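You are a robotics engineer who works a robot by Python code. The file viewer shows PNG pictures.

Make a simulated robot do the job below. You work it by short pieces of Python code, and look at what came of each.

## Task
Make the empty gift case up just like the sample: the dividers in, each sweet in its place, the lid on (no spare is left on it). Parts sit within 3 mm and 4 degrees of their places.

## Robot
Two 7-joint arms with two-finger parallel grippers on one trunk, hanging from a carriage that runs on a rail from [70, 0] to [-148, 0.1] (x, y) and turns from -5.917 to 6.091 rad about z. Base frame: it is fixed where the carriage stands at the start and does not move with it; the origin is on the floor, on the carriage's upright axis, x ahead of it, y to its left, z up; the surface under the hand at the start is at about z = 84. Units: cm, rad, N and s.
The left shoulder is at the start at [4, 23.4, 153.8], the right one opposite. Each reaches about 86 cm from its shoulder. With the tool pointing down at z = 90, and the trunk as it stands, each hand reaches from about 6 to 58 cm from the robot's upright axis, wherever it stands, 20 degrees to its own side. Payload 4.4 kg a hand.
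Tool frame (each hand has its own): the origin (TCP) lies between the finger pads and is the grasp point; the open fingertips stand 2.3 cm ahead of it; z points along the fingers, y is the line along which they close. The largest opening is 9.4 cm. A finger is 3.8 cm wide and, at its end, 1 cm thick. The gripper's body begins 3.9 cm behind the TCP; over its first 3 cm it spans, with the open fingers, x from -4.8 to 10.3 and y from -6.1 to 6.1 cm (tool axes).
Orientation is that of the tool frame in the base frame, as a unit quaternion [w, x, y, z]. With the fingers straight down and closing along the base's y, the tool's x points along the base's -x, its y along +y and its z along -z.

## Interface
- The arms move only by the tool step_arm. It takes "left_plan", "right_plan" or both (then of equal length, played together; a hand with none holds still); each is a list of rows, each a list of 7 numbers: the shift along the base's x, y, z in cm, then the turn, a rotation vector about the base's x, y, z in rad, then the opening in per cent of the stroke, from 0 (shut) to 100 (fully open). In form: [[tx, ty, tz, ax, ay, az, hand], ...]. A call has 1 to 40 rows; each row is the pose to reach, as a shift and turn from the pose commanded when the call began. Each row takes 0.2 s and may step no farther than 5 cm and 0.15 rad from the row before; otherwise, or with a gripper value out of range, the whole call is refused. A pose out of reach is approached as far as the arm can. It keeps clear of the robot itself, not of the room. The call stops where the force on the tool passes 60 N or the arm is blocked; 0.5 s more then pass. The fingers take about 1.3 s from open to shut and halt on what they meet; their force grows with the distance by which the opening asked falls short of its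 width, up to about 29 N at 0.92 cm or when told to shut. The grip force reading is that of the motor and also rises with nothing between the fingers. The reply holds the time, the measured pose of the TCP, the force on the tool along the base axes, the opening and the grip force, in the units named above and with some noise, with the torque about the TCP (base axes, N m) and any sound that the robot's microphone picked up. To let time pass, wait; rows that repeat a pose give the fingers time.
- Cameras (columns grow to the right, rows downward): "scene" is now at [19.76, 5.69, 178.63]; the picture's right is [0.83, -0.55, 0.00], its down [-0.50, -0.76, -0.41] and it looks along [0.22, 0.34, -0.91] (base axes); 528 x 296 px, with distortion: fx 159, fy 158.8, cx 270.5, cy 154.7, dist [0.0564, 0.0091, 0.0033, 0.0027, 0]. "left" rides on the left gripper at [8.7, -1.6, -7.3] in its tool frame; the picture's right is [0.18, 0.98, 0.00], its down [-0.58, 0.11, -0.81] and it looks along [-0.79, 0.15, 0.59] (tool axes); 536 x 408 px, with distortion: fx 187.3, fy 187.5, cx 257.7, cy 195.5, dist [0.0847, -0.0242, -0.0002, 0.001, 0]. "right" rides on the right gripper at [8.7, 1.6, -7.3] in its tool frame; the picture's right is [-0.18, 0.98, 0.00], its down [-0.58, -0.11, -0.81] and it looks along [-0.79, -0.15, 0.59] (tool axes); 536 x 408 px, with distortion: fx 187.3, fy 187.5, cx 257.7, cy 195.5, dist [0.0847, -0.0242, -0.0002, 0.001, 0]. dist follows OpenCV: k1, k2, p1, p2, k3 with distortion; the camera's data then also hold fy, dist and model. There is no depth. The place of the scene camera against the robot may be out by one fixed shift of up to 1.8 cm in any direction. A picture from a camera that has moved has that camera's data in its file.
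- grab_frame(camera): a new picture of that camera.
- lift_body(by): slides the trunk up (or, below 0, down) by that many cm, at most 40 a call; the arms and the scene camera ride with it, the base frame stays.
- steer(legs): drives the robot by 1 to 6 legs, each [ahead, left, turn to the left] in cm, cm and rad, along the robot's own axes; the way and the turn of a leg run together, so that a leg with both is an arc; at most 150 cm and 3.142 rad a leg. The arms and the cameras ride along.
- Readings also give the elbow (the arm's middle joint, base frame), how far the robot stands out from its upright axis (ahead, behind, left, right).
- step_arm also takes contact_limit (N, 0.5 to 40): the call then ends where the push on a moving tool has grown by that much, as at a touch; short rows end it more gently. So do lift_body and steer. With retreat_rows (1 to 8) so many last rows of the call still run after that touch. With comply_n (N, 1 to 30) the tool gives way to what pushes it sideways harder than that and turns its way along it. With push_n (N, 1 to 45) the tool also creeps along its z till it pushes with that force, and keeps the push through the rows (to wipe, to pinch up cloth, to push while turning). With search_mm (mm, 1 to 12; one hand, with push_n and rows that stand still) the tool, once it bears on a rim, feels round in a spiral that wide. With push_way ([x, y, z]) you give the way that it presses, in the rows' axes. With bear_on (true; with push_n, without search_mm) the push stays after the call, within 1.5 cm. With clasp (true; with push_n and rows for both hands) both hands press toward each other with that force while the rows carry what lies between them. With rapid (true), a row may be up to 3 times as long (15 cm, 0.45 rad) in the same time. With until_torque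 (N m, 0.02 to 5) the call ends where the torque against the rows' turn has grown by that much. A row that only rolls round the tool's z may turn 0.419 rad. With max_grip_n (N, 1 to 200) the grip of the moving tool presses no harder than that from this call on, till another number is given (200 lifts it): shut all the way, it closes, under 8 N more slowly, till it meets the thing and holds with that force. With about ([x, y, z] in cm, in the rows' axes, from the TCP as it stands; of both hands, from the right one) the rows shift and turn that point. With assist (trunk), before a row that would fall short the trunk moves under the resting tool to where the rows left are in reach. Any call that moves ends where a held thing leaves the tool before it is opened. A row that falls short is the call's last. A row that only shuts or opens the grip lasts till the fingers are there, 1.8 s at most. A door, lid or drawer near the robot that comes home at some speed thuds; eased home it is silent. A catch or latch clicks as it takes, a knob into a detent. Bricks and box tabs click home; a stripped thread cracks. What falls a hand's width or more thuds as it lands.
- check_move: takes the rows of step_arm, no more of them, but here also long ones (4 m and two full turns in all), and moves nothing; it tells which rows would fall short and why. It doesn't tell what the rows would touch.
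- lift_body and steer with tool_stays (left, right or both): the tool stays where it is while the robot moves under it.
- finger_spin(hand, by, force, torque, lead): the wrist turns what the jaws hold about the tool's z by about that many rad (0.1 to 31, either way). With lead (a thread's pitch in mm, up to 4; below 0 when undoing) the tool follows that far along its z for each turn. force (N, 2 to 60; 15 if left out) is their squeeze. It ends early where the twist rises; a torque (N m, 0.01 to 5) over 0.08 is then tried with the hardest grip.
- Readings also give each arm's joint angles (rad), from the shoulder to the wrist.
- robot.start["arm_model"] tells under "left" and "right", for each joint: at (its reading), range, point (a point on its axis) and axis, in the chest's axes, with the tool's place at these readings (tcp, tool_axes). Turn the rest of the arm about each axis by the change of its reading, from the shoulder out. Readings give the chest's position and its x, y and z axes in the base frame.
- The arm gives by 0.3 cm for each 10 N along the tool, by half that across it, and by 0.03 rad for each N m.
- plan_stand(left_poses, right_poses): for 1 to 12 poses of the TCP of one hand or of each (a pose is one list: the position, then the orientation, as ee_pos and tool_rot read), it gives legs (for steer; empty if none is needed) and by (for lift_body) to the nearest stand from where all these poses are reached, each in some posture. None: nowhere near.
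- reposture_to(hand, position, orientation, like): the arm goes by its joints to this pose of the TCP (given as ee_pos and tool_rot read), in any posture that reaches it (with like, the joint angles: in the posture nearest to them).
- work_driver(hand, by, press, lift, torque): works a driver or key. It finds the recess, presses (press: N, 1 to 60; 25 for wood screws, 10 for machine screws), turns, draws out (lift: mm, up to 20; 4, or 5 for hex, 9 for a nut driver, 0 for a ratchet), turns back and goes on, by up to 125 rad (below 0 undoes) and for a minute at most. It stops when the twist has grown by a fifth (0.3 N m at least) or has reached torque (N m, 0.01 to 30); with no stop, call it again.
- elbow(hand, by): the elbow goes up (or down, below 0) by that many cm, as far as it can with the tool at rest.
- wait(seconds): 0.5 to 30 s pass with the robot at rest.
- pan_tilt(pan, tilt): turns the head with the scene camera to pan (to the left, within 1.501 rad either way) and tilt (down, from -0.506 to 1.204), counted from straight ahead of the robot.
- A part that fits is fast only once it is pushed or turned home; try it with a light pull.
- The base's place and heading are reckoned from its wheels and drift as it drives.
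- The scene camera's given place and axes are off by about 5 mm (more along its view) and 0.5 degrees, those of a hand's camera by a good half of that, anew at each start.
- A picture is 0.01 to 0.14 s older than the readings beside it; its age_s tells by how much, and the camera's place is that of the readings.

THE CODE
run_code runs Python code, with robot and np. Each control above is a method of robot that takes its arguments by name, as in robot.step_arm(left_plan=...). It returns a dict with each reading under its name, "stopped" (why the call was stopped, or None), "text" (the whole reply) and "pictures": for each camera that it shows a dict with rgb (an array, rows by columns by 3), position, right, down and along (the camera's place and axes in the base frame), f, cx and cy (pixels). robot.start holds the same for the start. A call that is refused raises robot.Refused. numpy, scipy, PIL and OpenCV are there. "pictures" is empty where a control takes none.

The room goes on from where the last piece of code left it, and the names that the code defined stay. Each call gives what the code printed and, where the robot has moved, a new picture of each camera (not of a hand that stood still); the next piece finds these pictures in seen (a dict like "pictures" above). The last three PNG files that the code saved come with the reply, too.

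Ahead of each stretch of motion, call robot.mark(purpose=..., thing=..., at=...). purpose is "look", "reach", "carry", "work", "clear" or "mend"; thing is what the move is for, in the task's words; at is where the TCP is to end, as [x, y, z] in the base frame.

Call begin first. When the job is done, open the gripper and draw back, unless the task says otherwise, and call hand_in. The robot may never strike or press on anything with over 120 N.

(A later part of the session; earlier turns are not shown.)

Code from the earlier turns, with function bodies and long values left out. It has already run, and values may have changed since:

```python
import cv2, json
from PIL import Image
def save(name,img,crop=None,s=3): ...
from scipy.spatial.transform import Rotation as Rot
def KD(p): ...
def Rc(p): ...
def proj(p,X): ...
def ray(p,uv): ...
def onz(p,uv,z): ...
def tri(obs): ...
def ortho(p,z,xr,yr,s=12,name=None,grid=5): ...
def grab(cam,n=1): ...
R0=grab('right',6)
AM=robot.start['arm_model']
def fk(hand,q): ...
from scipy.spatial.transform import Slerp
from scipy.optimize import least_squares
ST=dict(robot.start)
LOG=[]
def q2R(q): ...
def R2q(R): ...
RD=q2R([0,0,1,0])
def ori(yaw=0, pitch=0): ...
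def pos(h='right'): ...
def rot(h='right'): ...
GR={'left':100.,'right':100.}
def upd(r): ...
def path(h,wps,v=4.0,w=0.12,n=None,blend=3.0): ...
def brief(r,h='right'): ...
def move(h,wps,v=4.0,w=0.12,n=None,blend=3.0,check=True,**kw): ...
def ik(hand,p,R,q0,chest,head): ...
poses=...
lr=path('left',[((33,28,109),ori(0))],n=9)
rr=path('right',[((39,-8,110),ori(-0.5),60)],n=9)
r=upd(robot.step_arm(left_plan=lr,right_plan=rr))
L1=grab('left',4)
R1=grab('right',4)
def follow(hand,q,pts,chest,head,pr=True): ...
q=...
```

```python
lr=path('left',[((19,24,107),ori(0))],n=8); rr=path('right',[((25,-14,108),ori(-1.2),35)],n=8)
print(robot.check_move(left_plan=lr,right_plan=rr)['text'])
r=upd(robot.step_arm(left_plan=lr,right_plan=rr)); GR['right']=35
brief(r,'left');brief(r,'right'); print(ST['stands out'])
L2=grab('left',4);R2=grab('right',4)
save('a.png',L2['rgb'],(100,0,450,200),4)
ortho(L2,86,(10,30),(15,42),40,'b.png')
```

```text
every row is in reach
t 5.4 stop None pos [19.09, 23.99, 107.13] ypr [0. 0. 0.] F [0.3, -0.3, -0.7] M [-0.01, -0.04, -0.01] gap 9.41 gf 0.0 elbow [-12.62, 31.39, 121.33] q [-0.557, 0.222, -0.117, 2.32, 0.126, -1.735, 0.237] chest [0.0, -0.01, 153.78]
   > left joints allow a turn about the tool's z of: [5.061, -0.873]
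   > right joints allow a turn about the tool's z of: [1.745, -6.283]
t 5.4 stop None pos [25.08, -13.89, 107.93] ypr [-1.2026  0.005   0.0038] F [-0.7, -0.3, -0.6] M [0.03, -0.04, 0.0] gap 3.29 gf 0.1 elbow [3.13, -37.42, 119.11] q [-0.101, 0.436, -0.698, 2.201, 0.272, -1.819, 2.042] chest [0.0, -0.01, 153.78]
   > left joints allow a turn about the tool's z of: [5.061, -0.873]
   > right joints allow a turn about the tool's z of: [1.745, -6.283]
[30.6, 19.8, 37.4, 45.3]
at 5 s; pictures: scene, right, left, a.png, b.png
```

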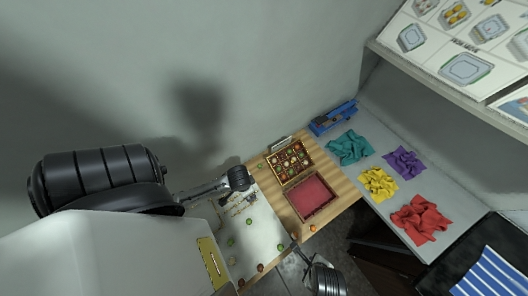

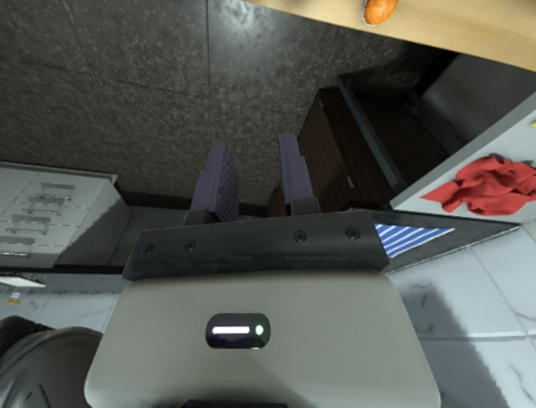

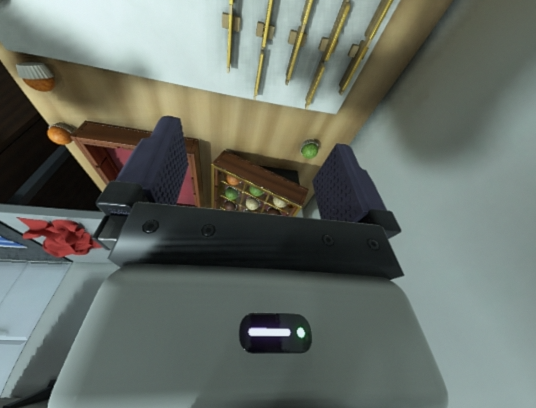

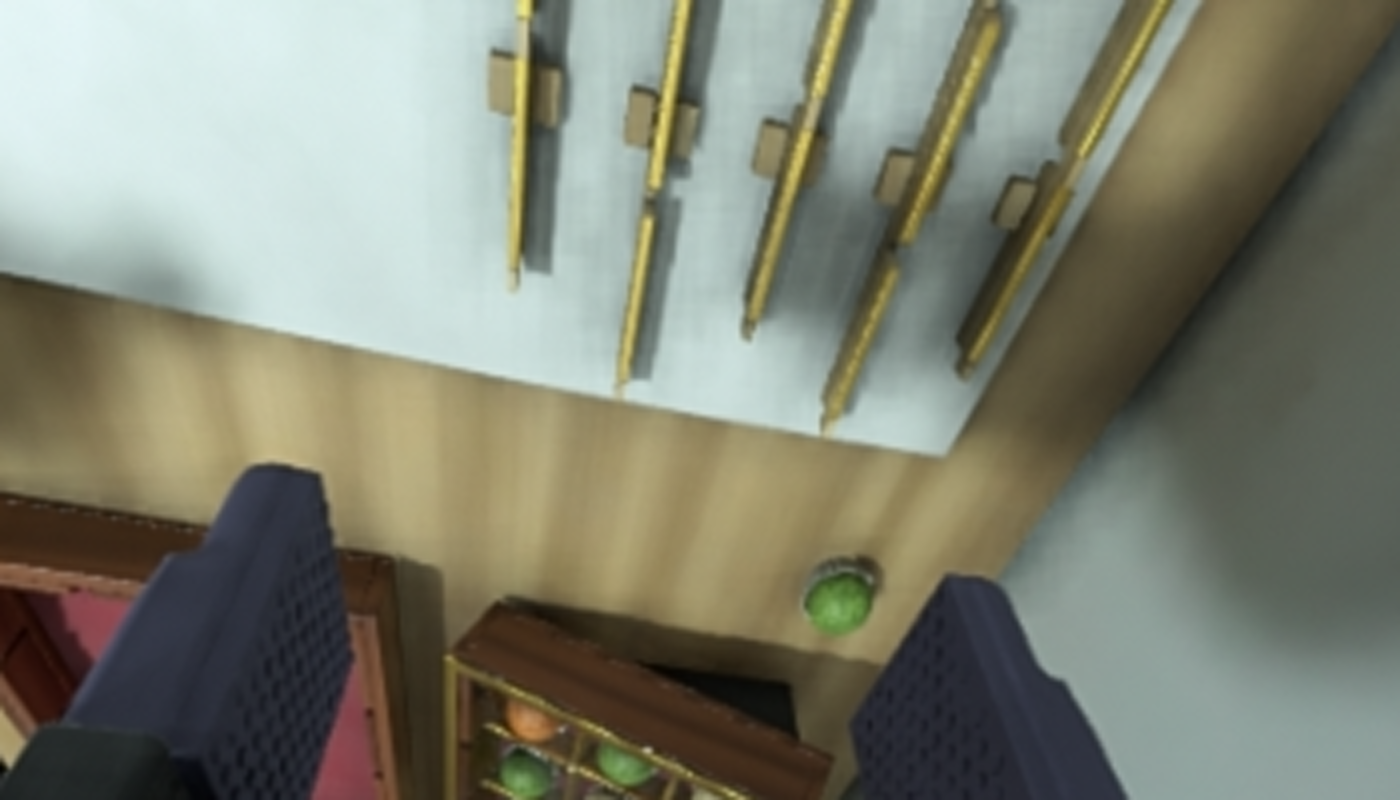

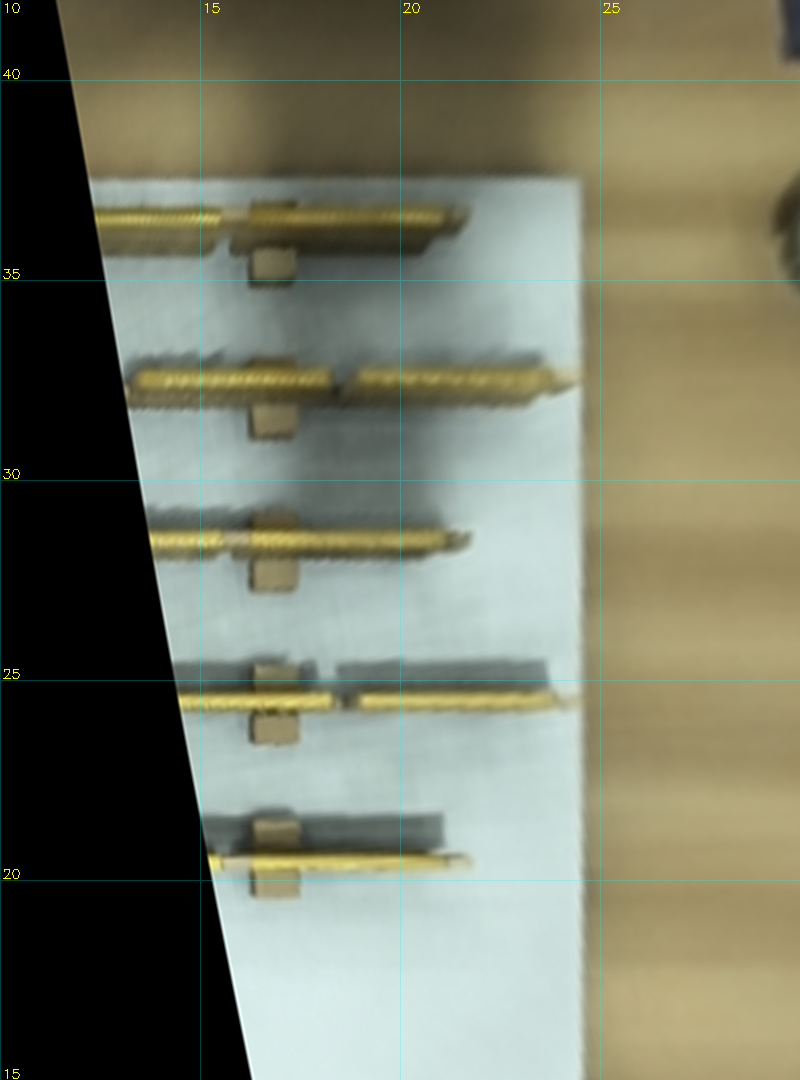

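```python
robot.mark(purpose='reach',thing='long divider',at=[14,18,102])
r=upd(robot.steer(legs=[[-8,0,0],[0,0,1.2]])); brief(r); print(ST['robot x, y, heading'])
r=upd(robot.pan_tilt(pan=0.0,tilt=1.2)); print(ST['head pan, tilt'])
S1=grab('scene',6); R3=grab('right',4); L3=grab('left',4)
print(S1['position'],ST['left_ee_pos'])
ortho(S1,85,(-60,70),(-12,50),12,'a.png')
save('b.png',S1['rgb'],None,3)
```

```text
t 9.3 stop None pos [14.04, 18.34, 107.97] ypr [-0.004  0.004  0.002] F [0.4, -0.1, 0.4] M [0.0, -0.05, -0.04] gap 3.29 gf 0.1 elbow [27.75, -10.94, 118.76] q [-0.101, 0.436, -0.698, 2.201, 0.272, -1.82, 2.042] chest [-7.9, 0.01, 153.81]
[-7.54, -0.12, 1.202]
[0.002, 1.201]
[1.1000e-01 2.0830e+01 1.7828e+02] [-23.39, 26.58, 107.05]
at 11 s; pictures: scene, right, left, a.png, b.png
```

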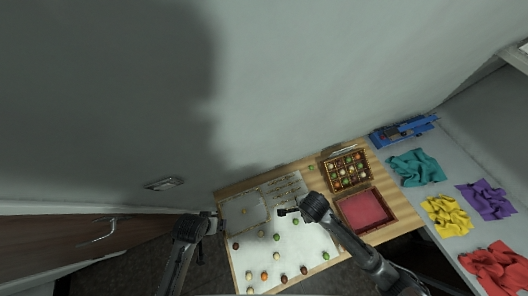

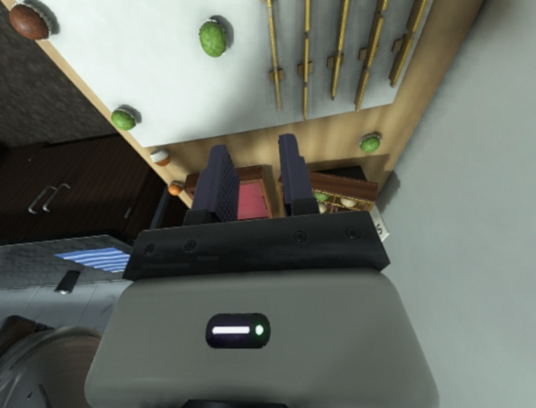

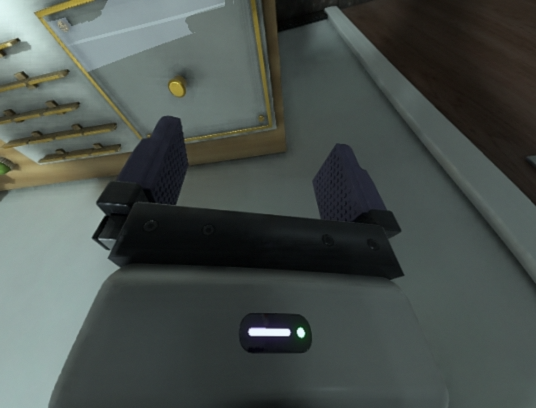

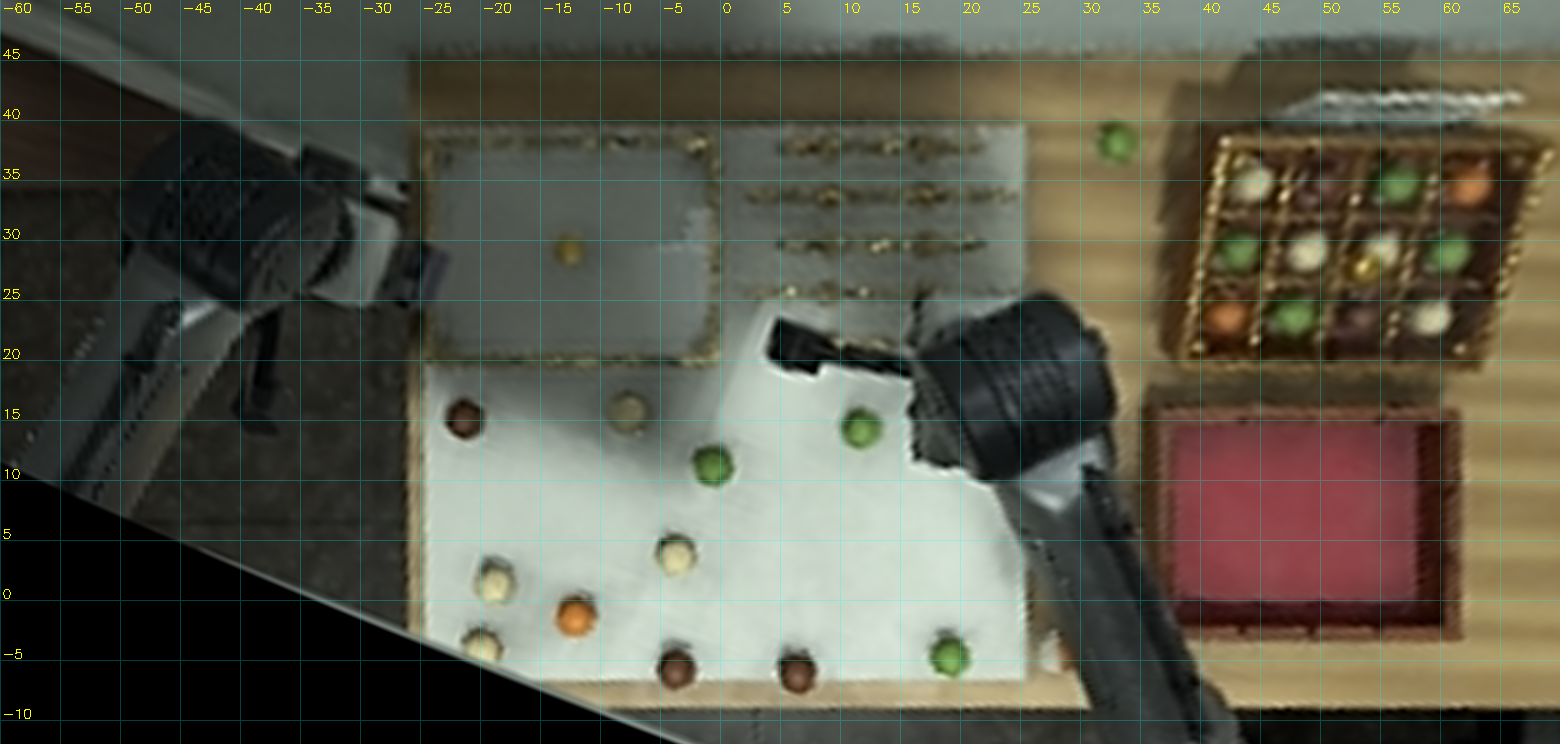

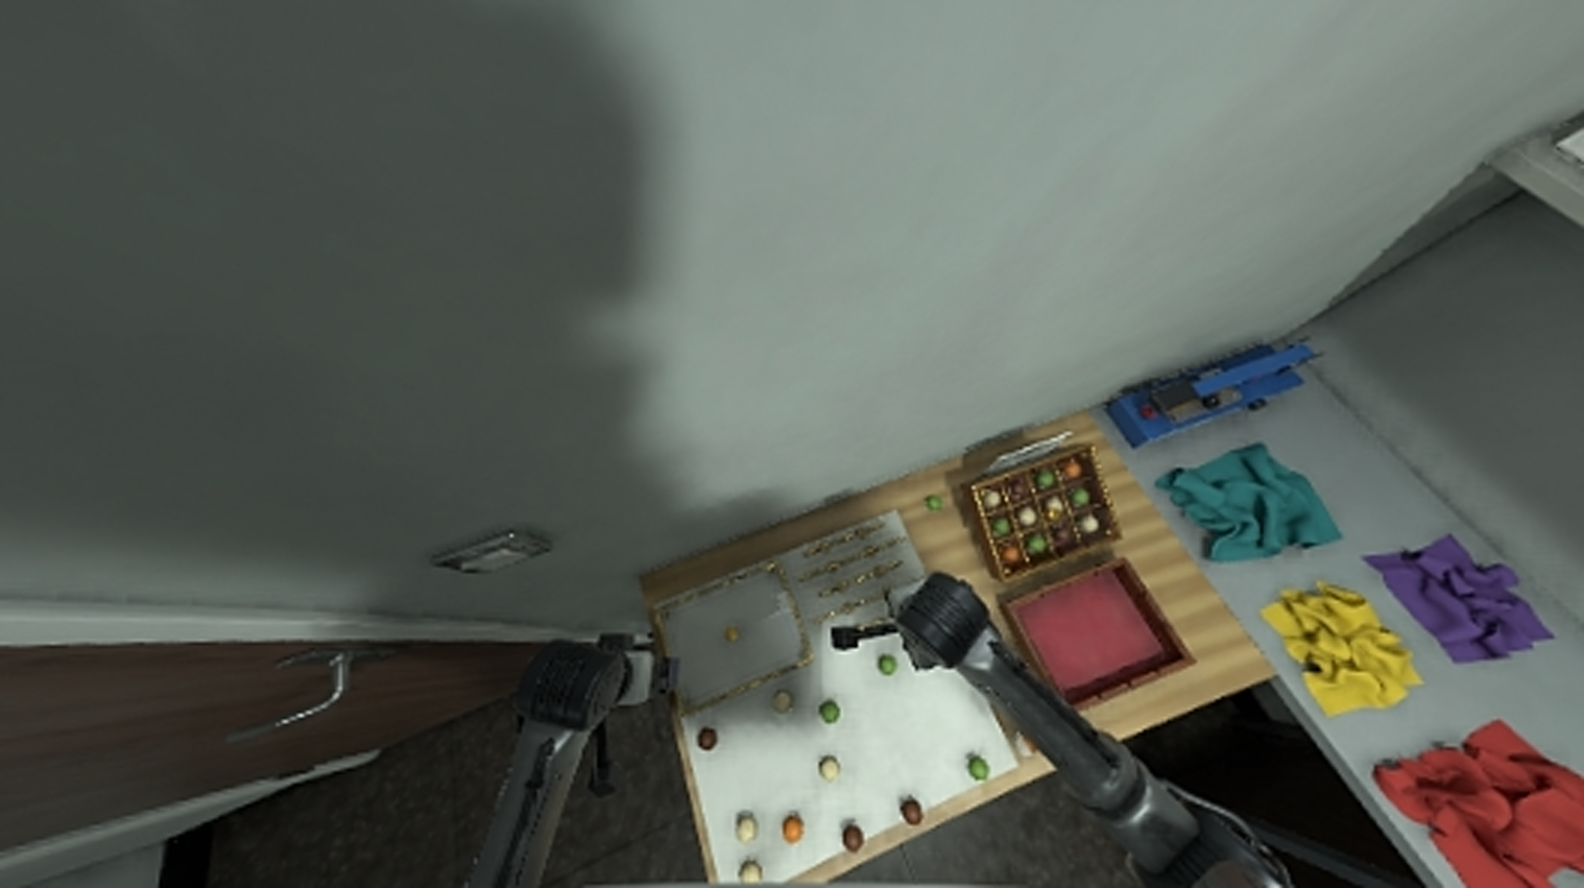

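```python
CAMR=np.array([[-0.1833,0.9831,0],[-0.5804,-0.1082,-0.8071],[-0.7935,-0.1479,0.5904]])
def toolfromcam(p,off=np.array([8.7,1.6,-7.3])):
    Rt=Rot.from_matrix(Rc(p).T@CAMR); return p['position']-Rt.apply(off),Rt
for p,r in [(R0,robot.start),(R1,LOG[0]),(R2,LOG[1]),(R3,LOG[2]),(R3,LOG[3])]:
    t,Rt=toolfromcam(p); 
    hd=r['robot x, y, heading'][2]; ax=np.array(r['chest axes']).T
    f=fk('right',np.array(r['right_joint angles']))
    print(t.round(2),r['right_ee_pos'],(ax@f[0]+r['chest position']).round(2),(Rt*RD.inv()).as_euler('ZYX').round(4),(q2R(r['right_tool_rot'])*RD.inv()).as_euler('ZYX').round(4),(Rot.from_matrix(ax@f[1])*RD.inv()).as_euler('ZYX').round(4))
save('a.png',R3['rgb'],(180,0,460,180),5)
save('b.png',L3['rgb'],(0,0,300,200),5)
ortho(R3,86,(5,30),(10,42),35,'c.png')
```

```text
[ 56.06  -3.96 115.25] [56.16, -4.04, 115.28] [ 56.22  -4.09 115.35] [ 0.  0. -0.] [0. 0. 0.] [-0.0014 -0.0008 -0.0004]
[ 38.84  -7.9  110.09] [38.91, -8.09, 110.09] [ 39.    -7.97 110.11] [-0.5024 -0.0034  0.0011] [-0.5011 -0.0039  0.001 ] [-0.5017 -0.0039  0.0037]
[ 25.01 -13.76 107.86] [25.08, -13.89, 107.93] [ 25.1  -13.91 107.97] [-1.204   0.0068  0.0029] [-1.2026  0.005   0.0038] [-1.2034  0.0051  0.0036]
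[ 13.96  18.41 108.11] [14.04, 18.34, 107.97] [ 14.18  18.33 108.  ] [-0.0043  0.0058  0.0015] [-0.004  0.004  0.002] [-0.0046  0.0047  0.0027]
[ 13.96  18.41 108.11] [14.06, 18.34, 107.97] [ 14.19  18.32 108.  ] [-0.0043  0.0058  0.0015] [-0.004  0.004  0.002] [-0.0046  0.0046  0.0027]
at 11 s; pictures: a.png, b.png, c.png
```

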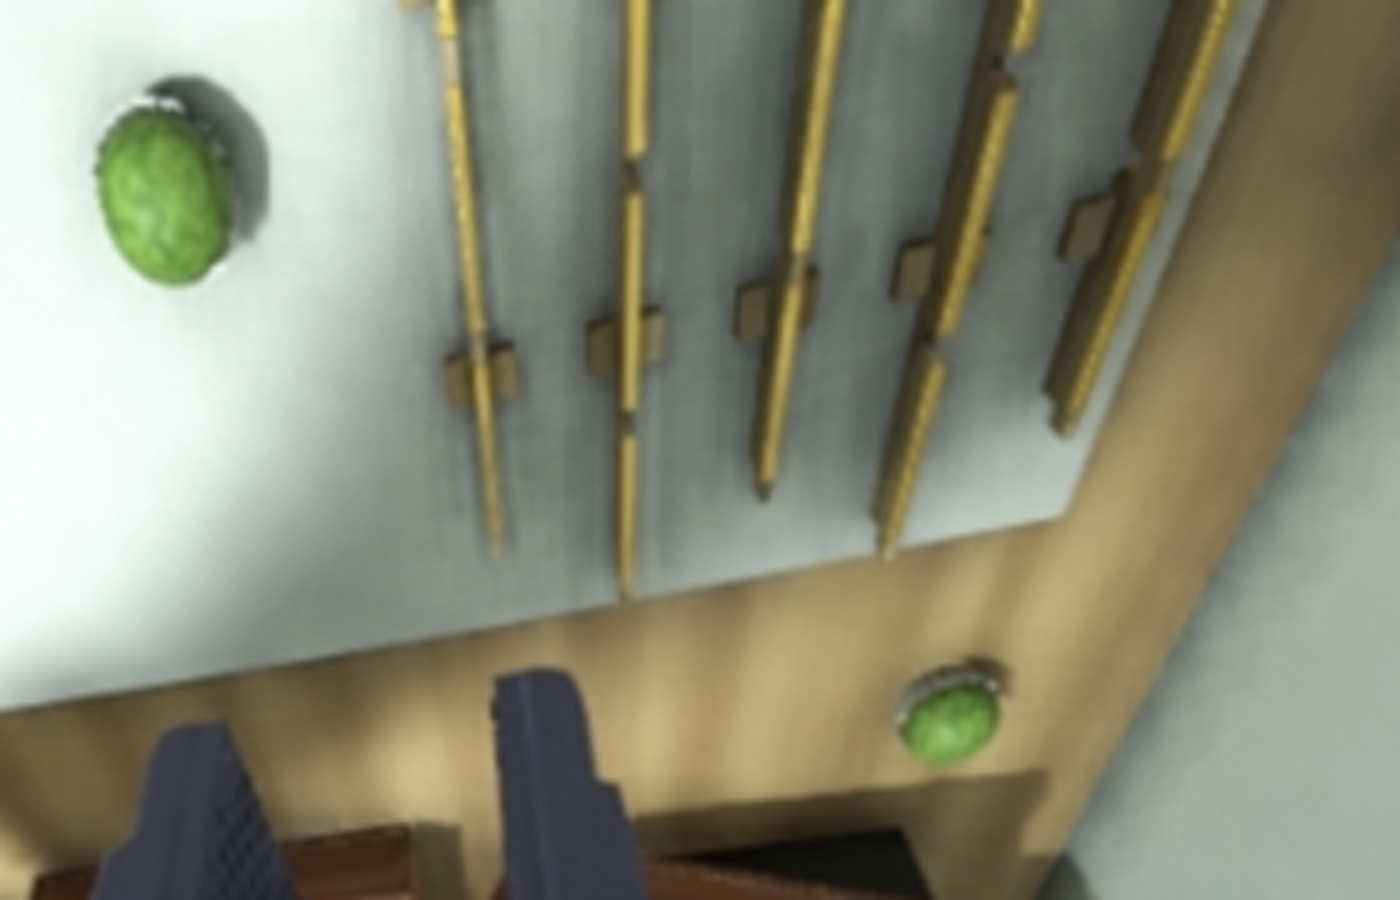

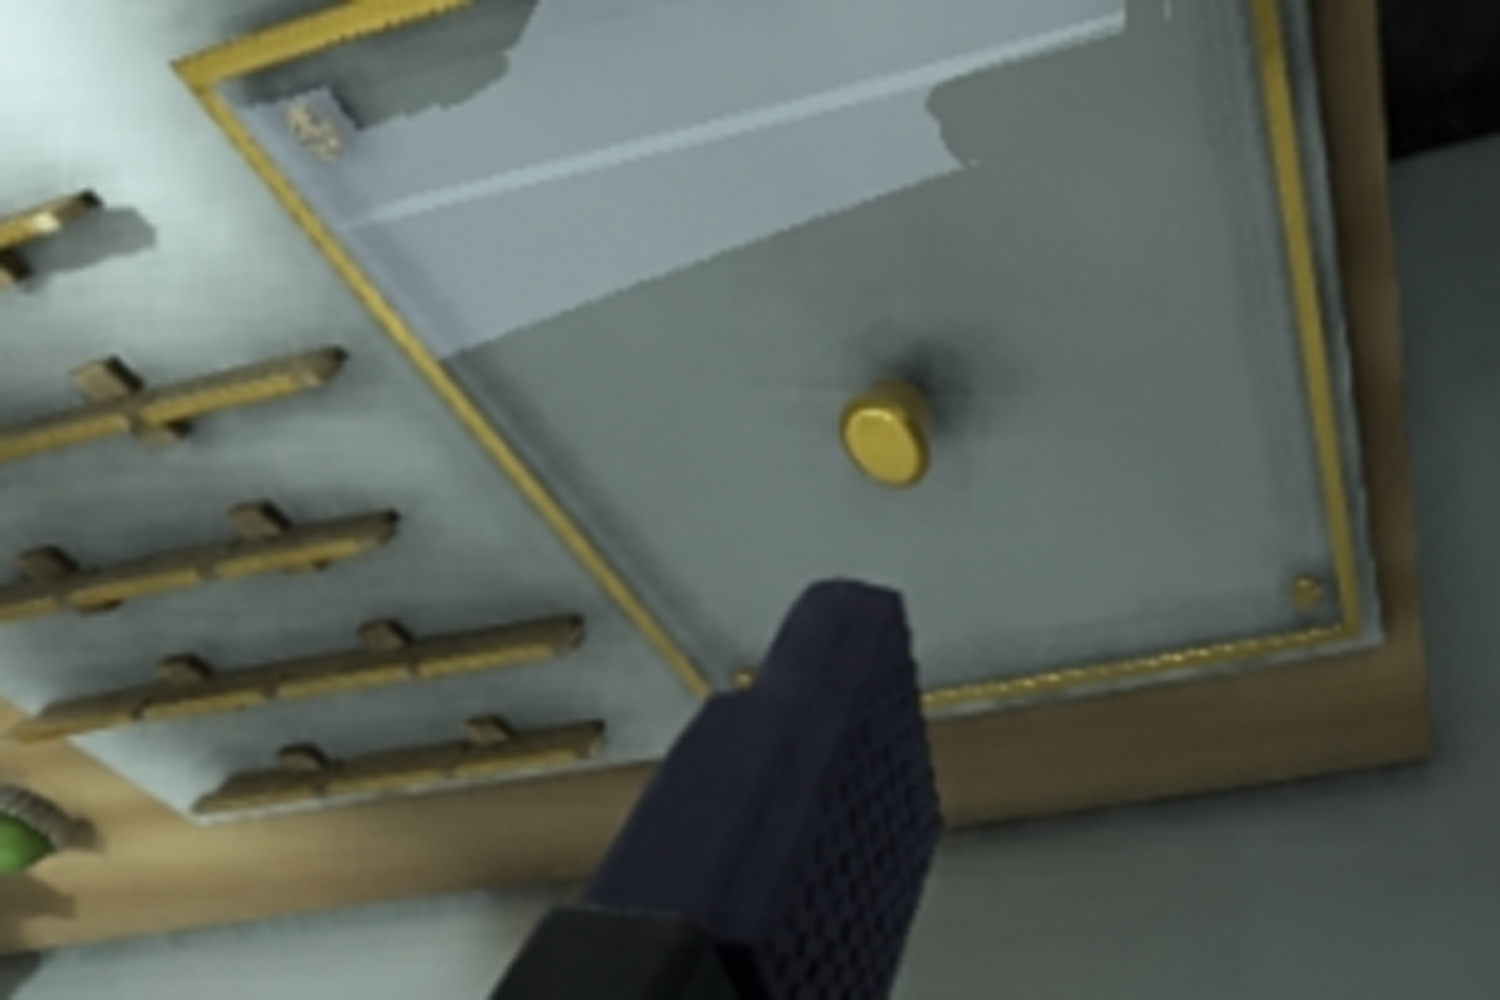

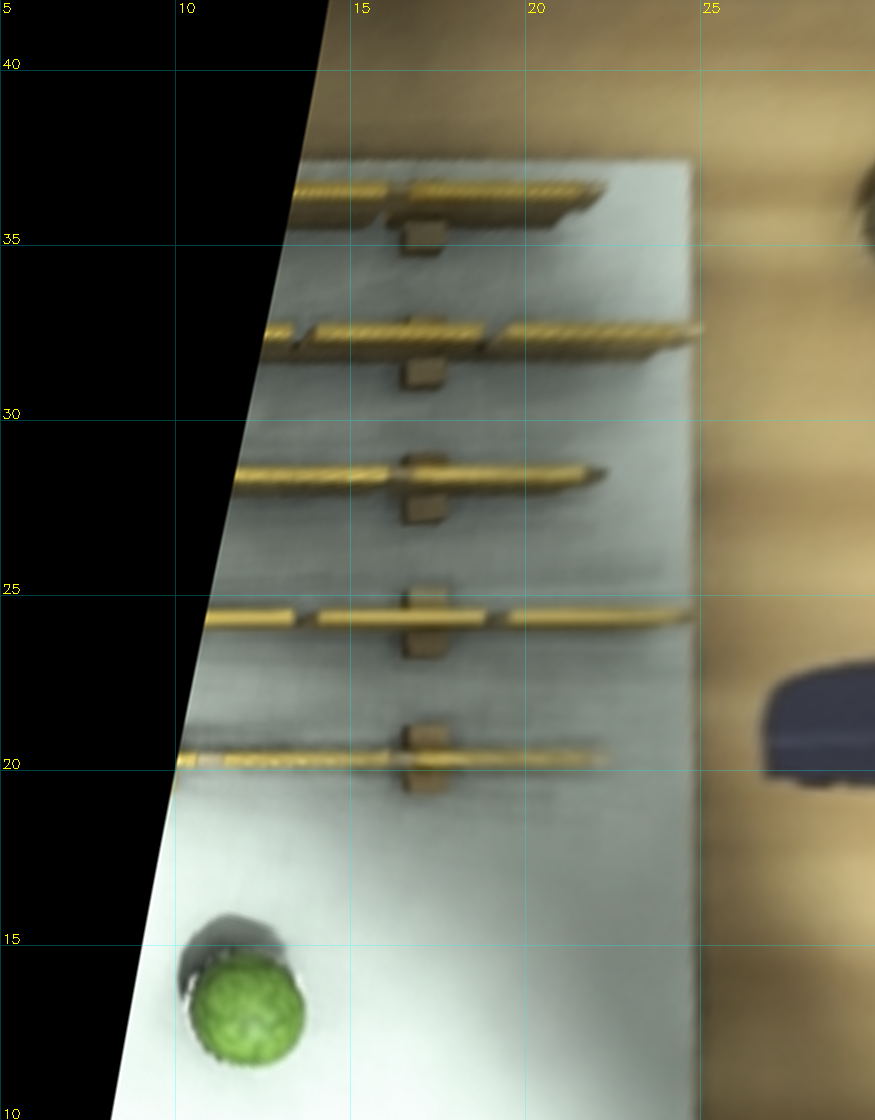

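```python
robot.mark(purpose='reach',thing='first long divider',at=[12.8,24.2,94])
r=upd(robot.lift_body(by=-6)); brief(r)
R4=grab('right',4)
r=move('right',[((12.8,24.2,94),ori(0),26)],v=3)
R5=grab('right',4)
save('a.png',R5['rgb'],(100,0,460,240),4)
ortho(R5,86.8,(5,30),(12,40),35,'b.png')
ortho(R4,86.8,(5,30),(12,40),35,'c.png')
```

```text
t 12.3 stop None pos [14.11, 18.27, 101.89] ypr [-0.006  0.004  0.002] F [0.3, -0.2, -0.9] M [-0.01, -0.02, 0.0] gap 3.29 gf 0.0 elbow [27.81, -11.05, 112.91] q [-0.101, 0.435, -0.696, 2.201, 0.272, -1.82, 2.04] chest [-8.09, -0.03, 147.78]
t 14.0 stop None pos [12.82, 24.24, 93.98] ypr [0.006 0.004 0.002] F [-0.2, -0.2, -0.2] M [-0.01, -0.01, -0.01] gap 2.52 gf 0.1 elbow [24.97, -5.93, 111.6] q [0.005, 0.319, -0.747, 1.843, 0.239, -1.623, 1.979] chest [-8.1, -0.04, 147.79]
   > right joints allow a turn about the tool's z of: [1.571, -6.283]
at 14 s; pictures: scene, right, left, a.png, b.png, c.png
```

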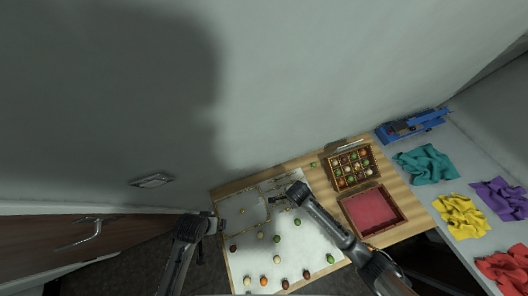

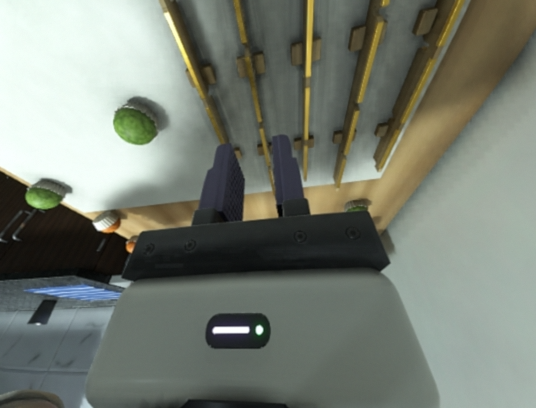

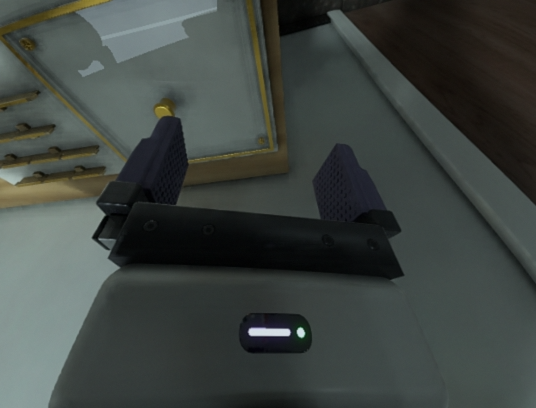

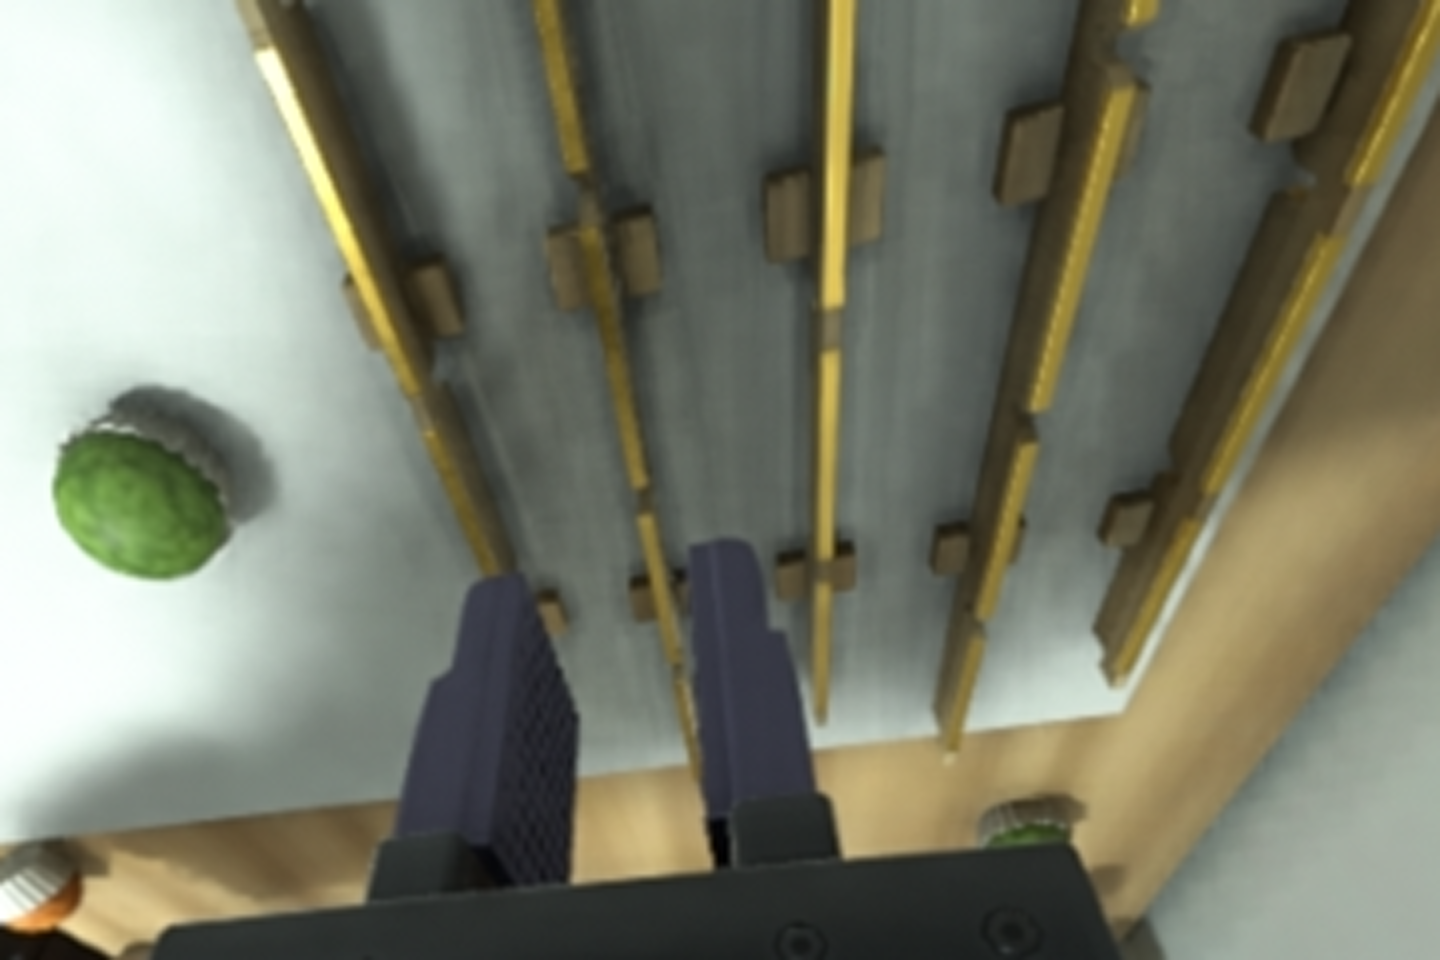

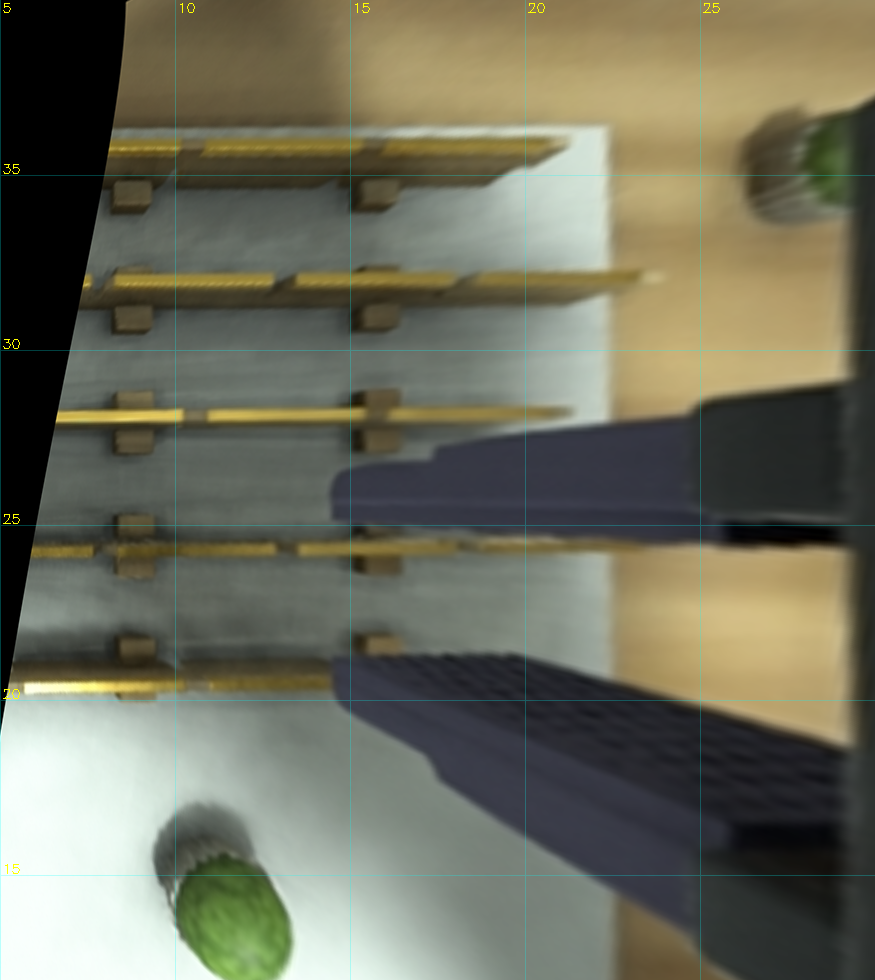

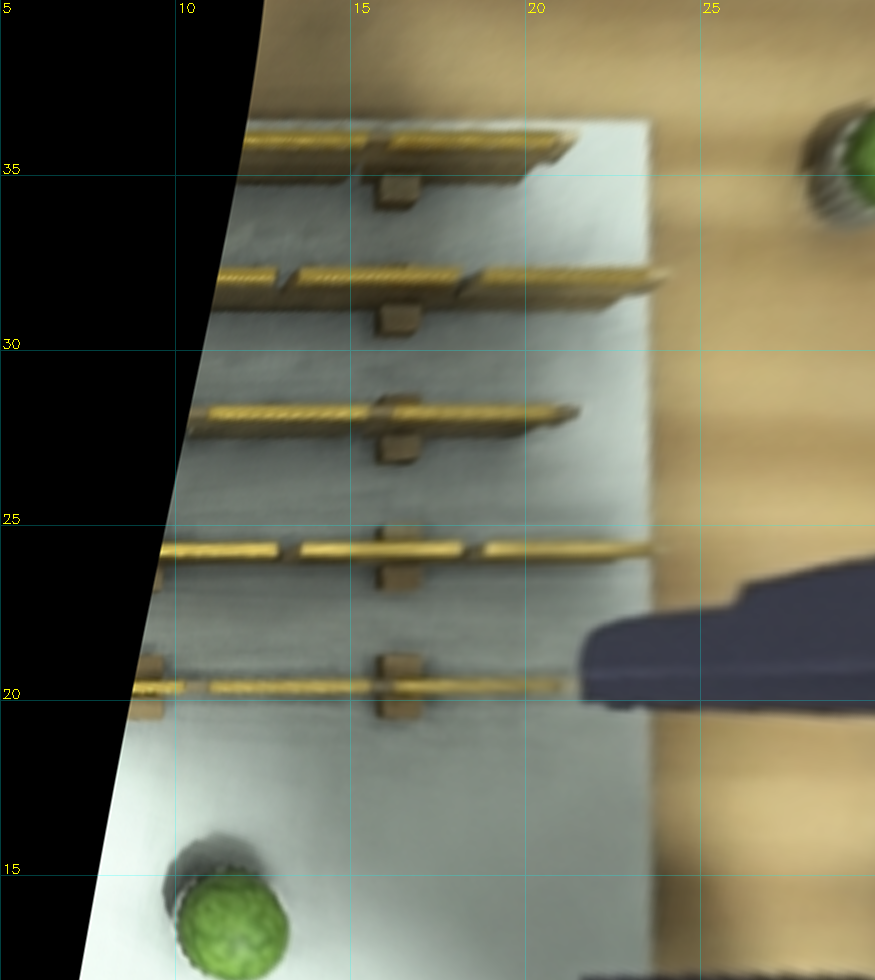

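```python
def zoom(img,box,s=8,step=10,gam=1.0):
    x0,y0,x1,y1=box
    M=np.array([[s,0,-x0*s],[0,s,-y0*s]],float)
    im=cv2.warpAffine(img,M,(int((x1-x0)*s),int((y1-y0)*s)),flags=cv2.INTER_CUBIC)
    if gam!=1: im=(255*(im/255.)**gam).astype(np.uint8)
    im=np.ascontiguousarray(im)
    if step:
        for x in range(int(np.ceil(x0/step)*step),int(x1),step):
            c=int((x-x0)*s); cv2.line(im,(c,0),(c,8),(0,255,255),1); cv2.putText(im,str(x),(c+1,20),0,0.4,(255,255,0),1)
            for y in range(int(np.ceil(y0/step)*step),int(y1),step): cv2.circle(im,(c,int((y-y0)*s)),1,(0,255,255),-1)
        for y in range(int(np.ceil(y0/step)*step),int(y1),step):
            c=int((y-y0)*s); cv2.line(im,(0,c),(8,c),(0,255,255),1); cv2.putText(im,str(y),(10,c+4),0,0.4,(255,255,0),1)
    return im
def sv(n,im): Image.fromarray(im).save(n)
sv('a.png',zoom(R0['rgb'],(120,110,410,250),5,gam=0.6))
sv('b.png',zoom(R5['rgb'],(180,120,330,235),9,gam=0.6))
sv('c.png',zoom(R2['rgb'],(175,120,330,235),9,gam=0.6))
```

```text
at 14 s; pictures: a.png, b.png, c.png
```

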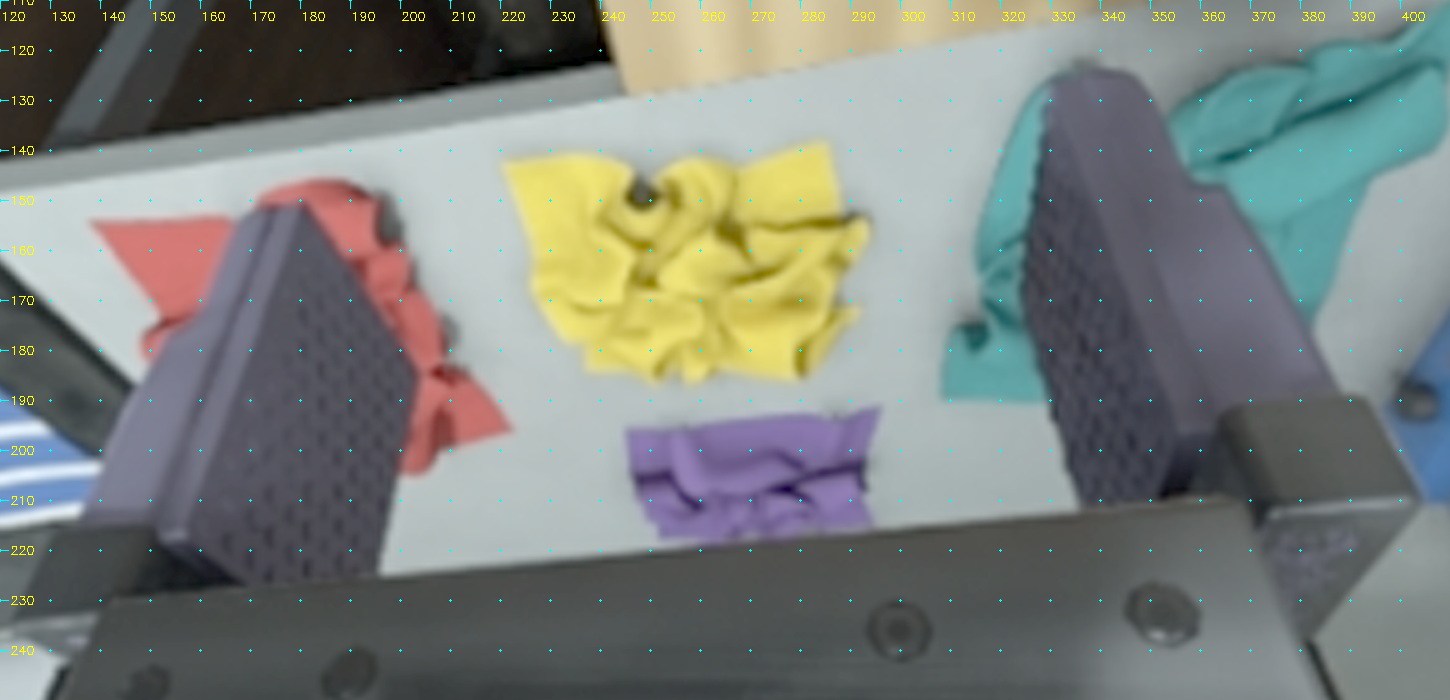

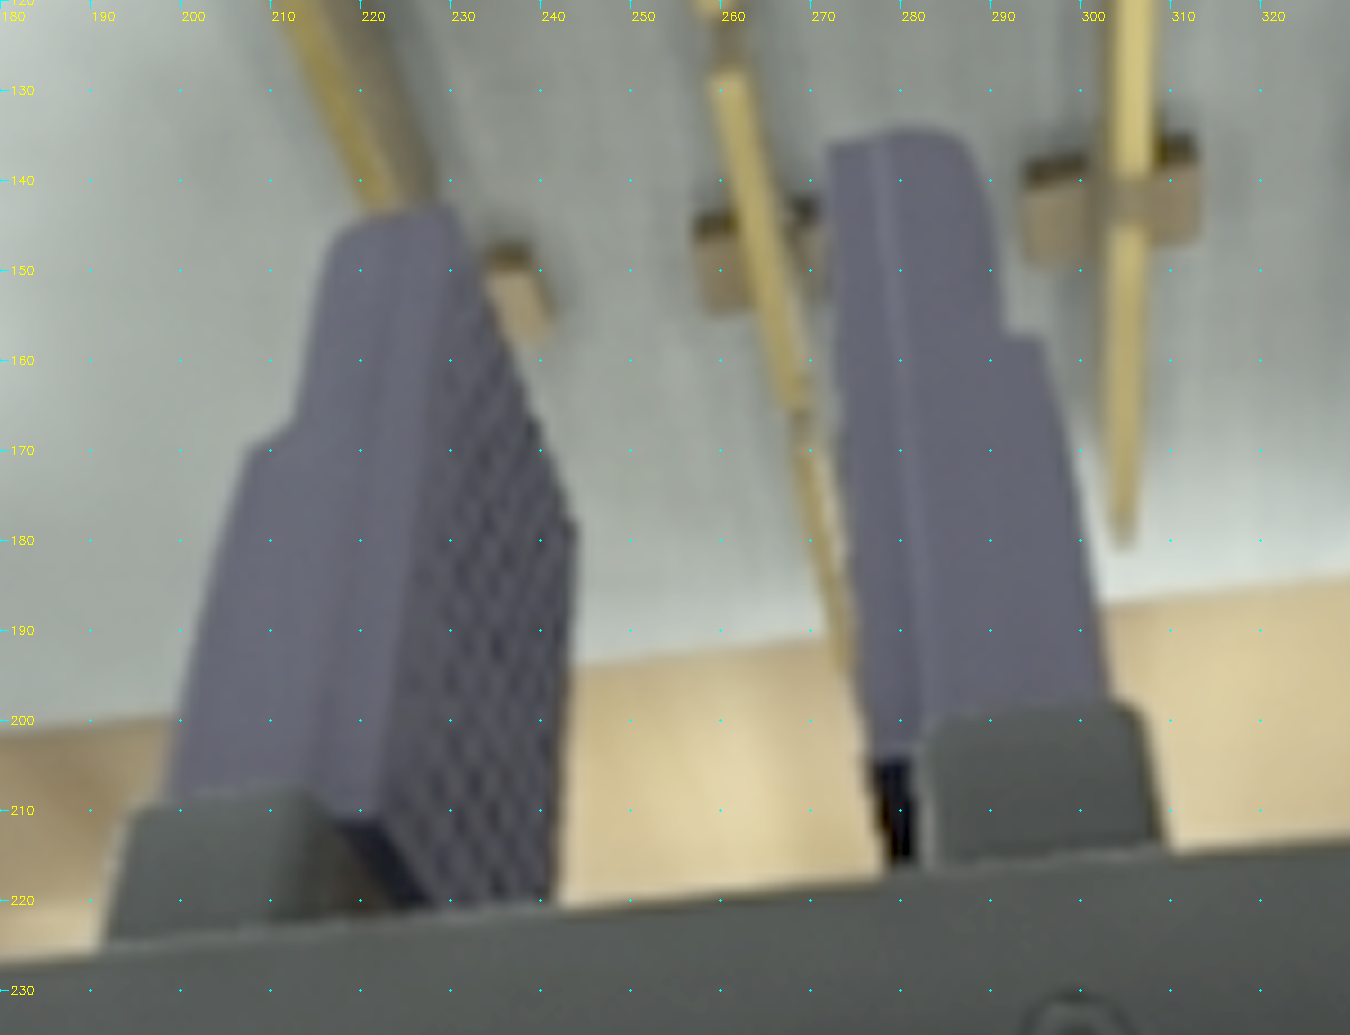

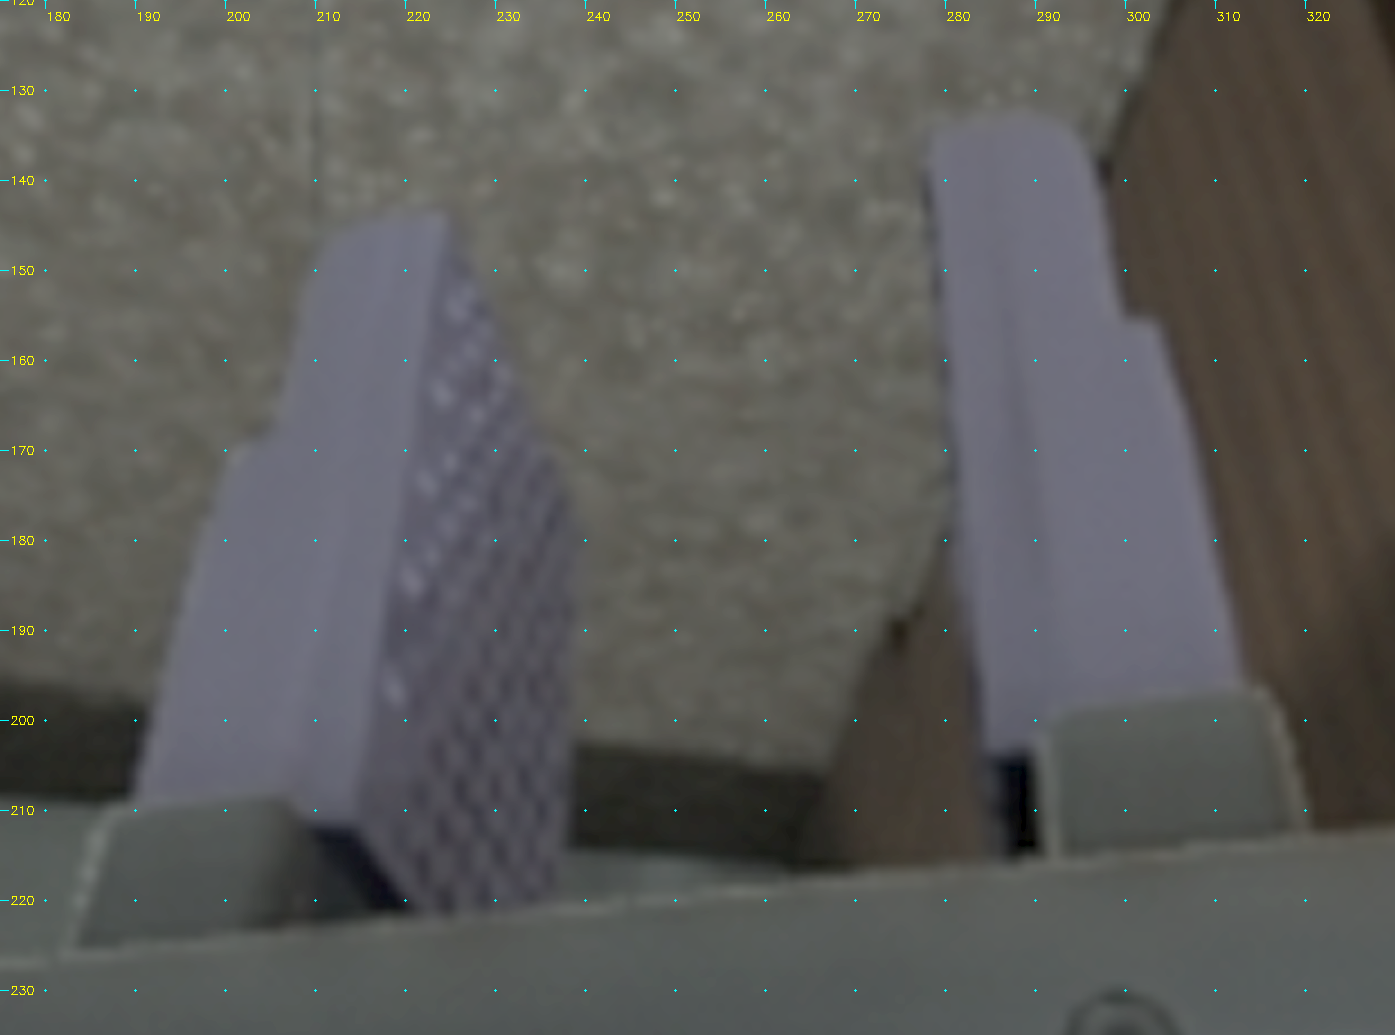

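```python
FO=[(9.4,-1,'n',(180.3,151.0)),(9.4,-1,'f',(203.5,184.0)),(9.4,-1,'p',(157.5,218.0)),(9.4,1,'n',(330.0,126.5)),(9.4,1,'f',(324.3,168.5)),(9.4,1,'p',(355.5,197.0)),
(2.52,-1,'n',(230.3,142.5)),(2.52,-1,'f',(244,178)),(2.52,-1,'p',(222.3,211.2)),(2.52,1,'n',(271.8,136.0)),(2.52,1,'p',(276.3,204.5)),
(3.29,-1,'n',(224.5,143.3)),(3.29,-1,'f',(239.3,178.3)),(3.29,-1,'p',(214.5,212)),(3.29,1,'n',(278.5,135.0)),(3.29,1,'p',(284.5,203.7))]
OFF=np.array([8.75,1.63,-7.3])
def camtool(he):
    p=dict(R0); M=Rot.from_rotvec(he[3:6]).apply(CAMR)
    p['position']=OFF+he[:3]; p['right'],p['down'],p['along']=M; return p
def fres(he,fp):
    c=camtool(he); w,zt,zp,dg=fp; out=[]
    for g,s,k,uv in FO:
        X=[w if k!='f' else -w, s*(g/2+dg), zp if k=='p' else zt]
        out+=list((proj(c,X)-uv)/0.4)
    return np.r_[out,(w-1.9)/0.1,(zt-2.3)/0.1,dg/0.05]
s=least_squares(lambda x:np.r_[fres(x[:6],x[6:]),x[:3]/0.25,x[3:6]/0.005],np.r_[np.zeros(6),1.9,2.3,-2,0])
print(s.x.round(4)); print((s.fun[:32]*0.4).round(1)); print(np.sqrt(np.diag(np.linalg.inv(s.jac.T@s.jac))).round(4))
g=robot.grab_frame(camera='right'); print(g['text'])
```

```text
[ 4.6850e-01  2.2780e-01 -2.4180e-01 -8.0000e-04 -8.3000e-03  5.0000e-03
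  1.7678e+00  2.3387e+00 -2.7591e+00  7.8500e-02]
[ 0.5 -0.6 -0.1 -0.4 -0.5 -0.3 -0.1 -0.3 -0.5 -0.6  0.5 -0.1  0.2  0.4
  0.   0.4 -0.2 -0.5 -0.2  0.3  0.1  0.5  0.3  0.5  0.1  0.7  0.1 -0.5
 -0.7  0.2  0.2  0.4]
[0.0456 0.0279 0.1047 0.0017 0.0038 0.0022 0.0151 0.0932 0.0957 0.0113]
taken
at 14 s; pictures: none, as the robot has not moved
```

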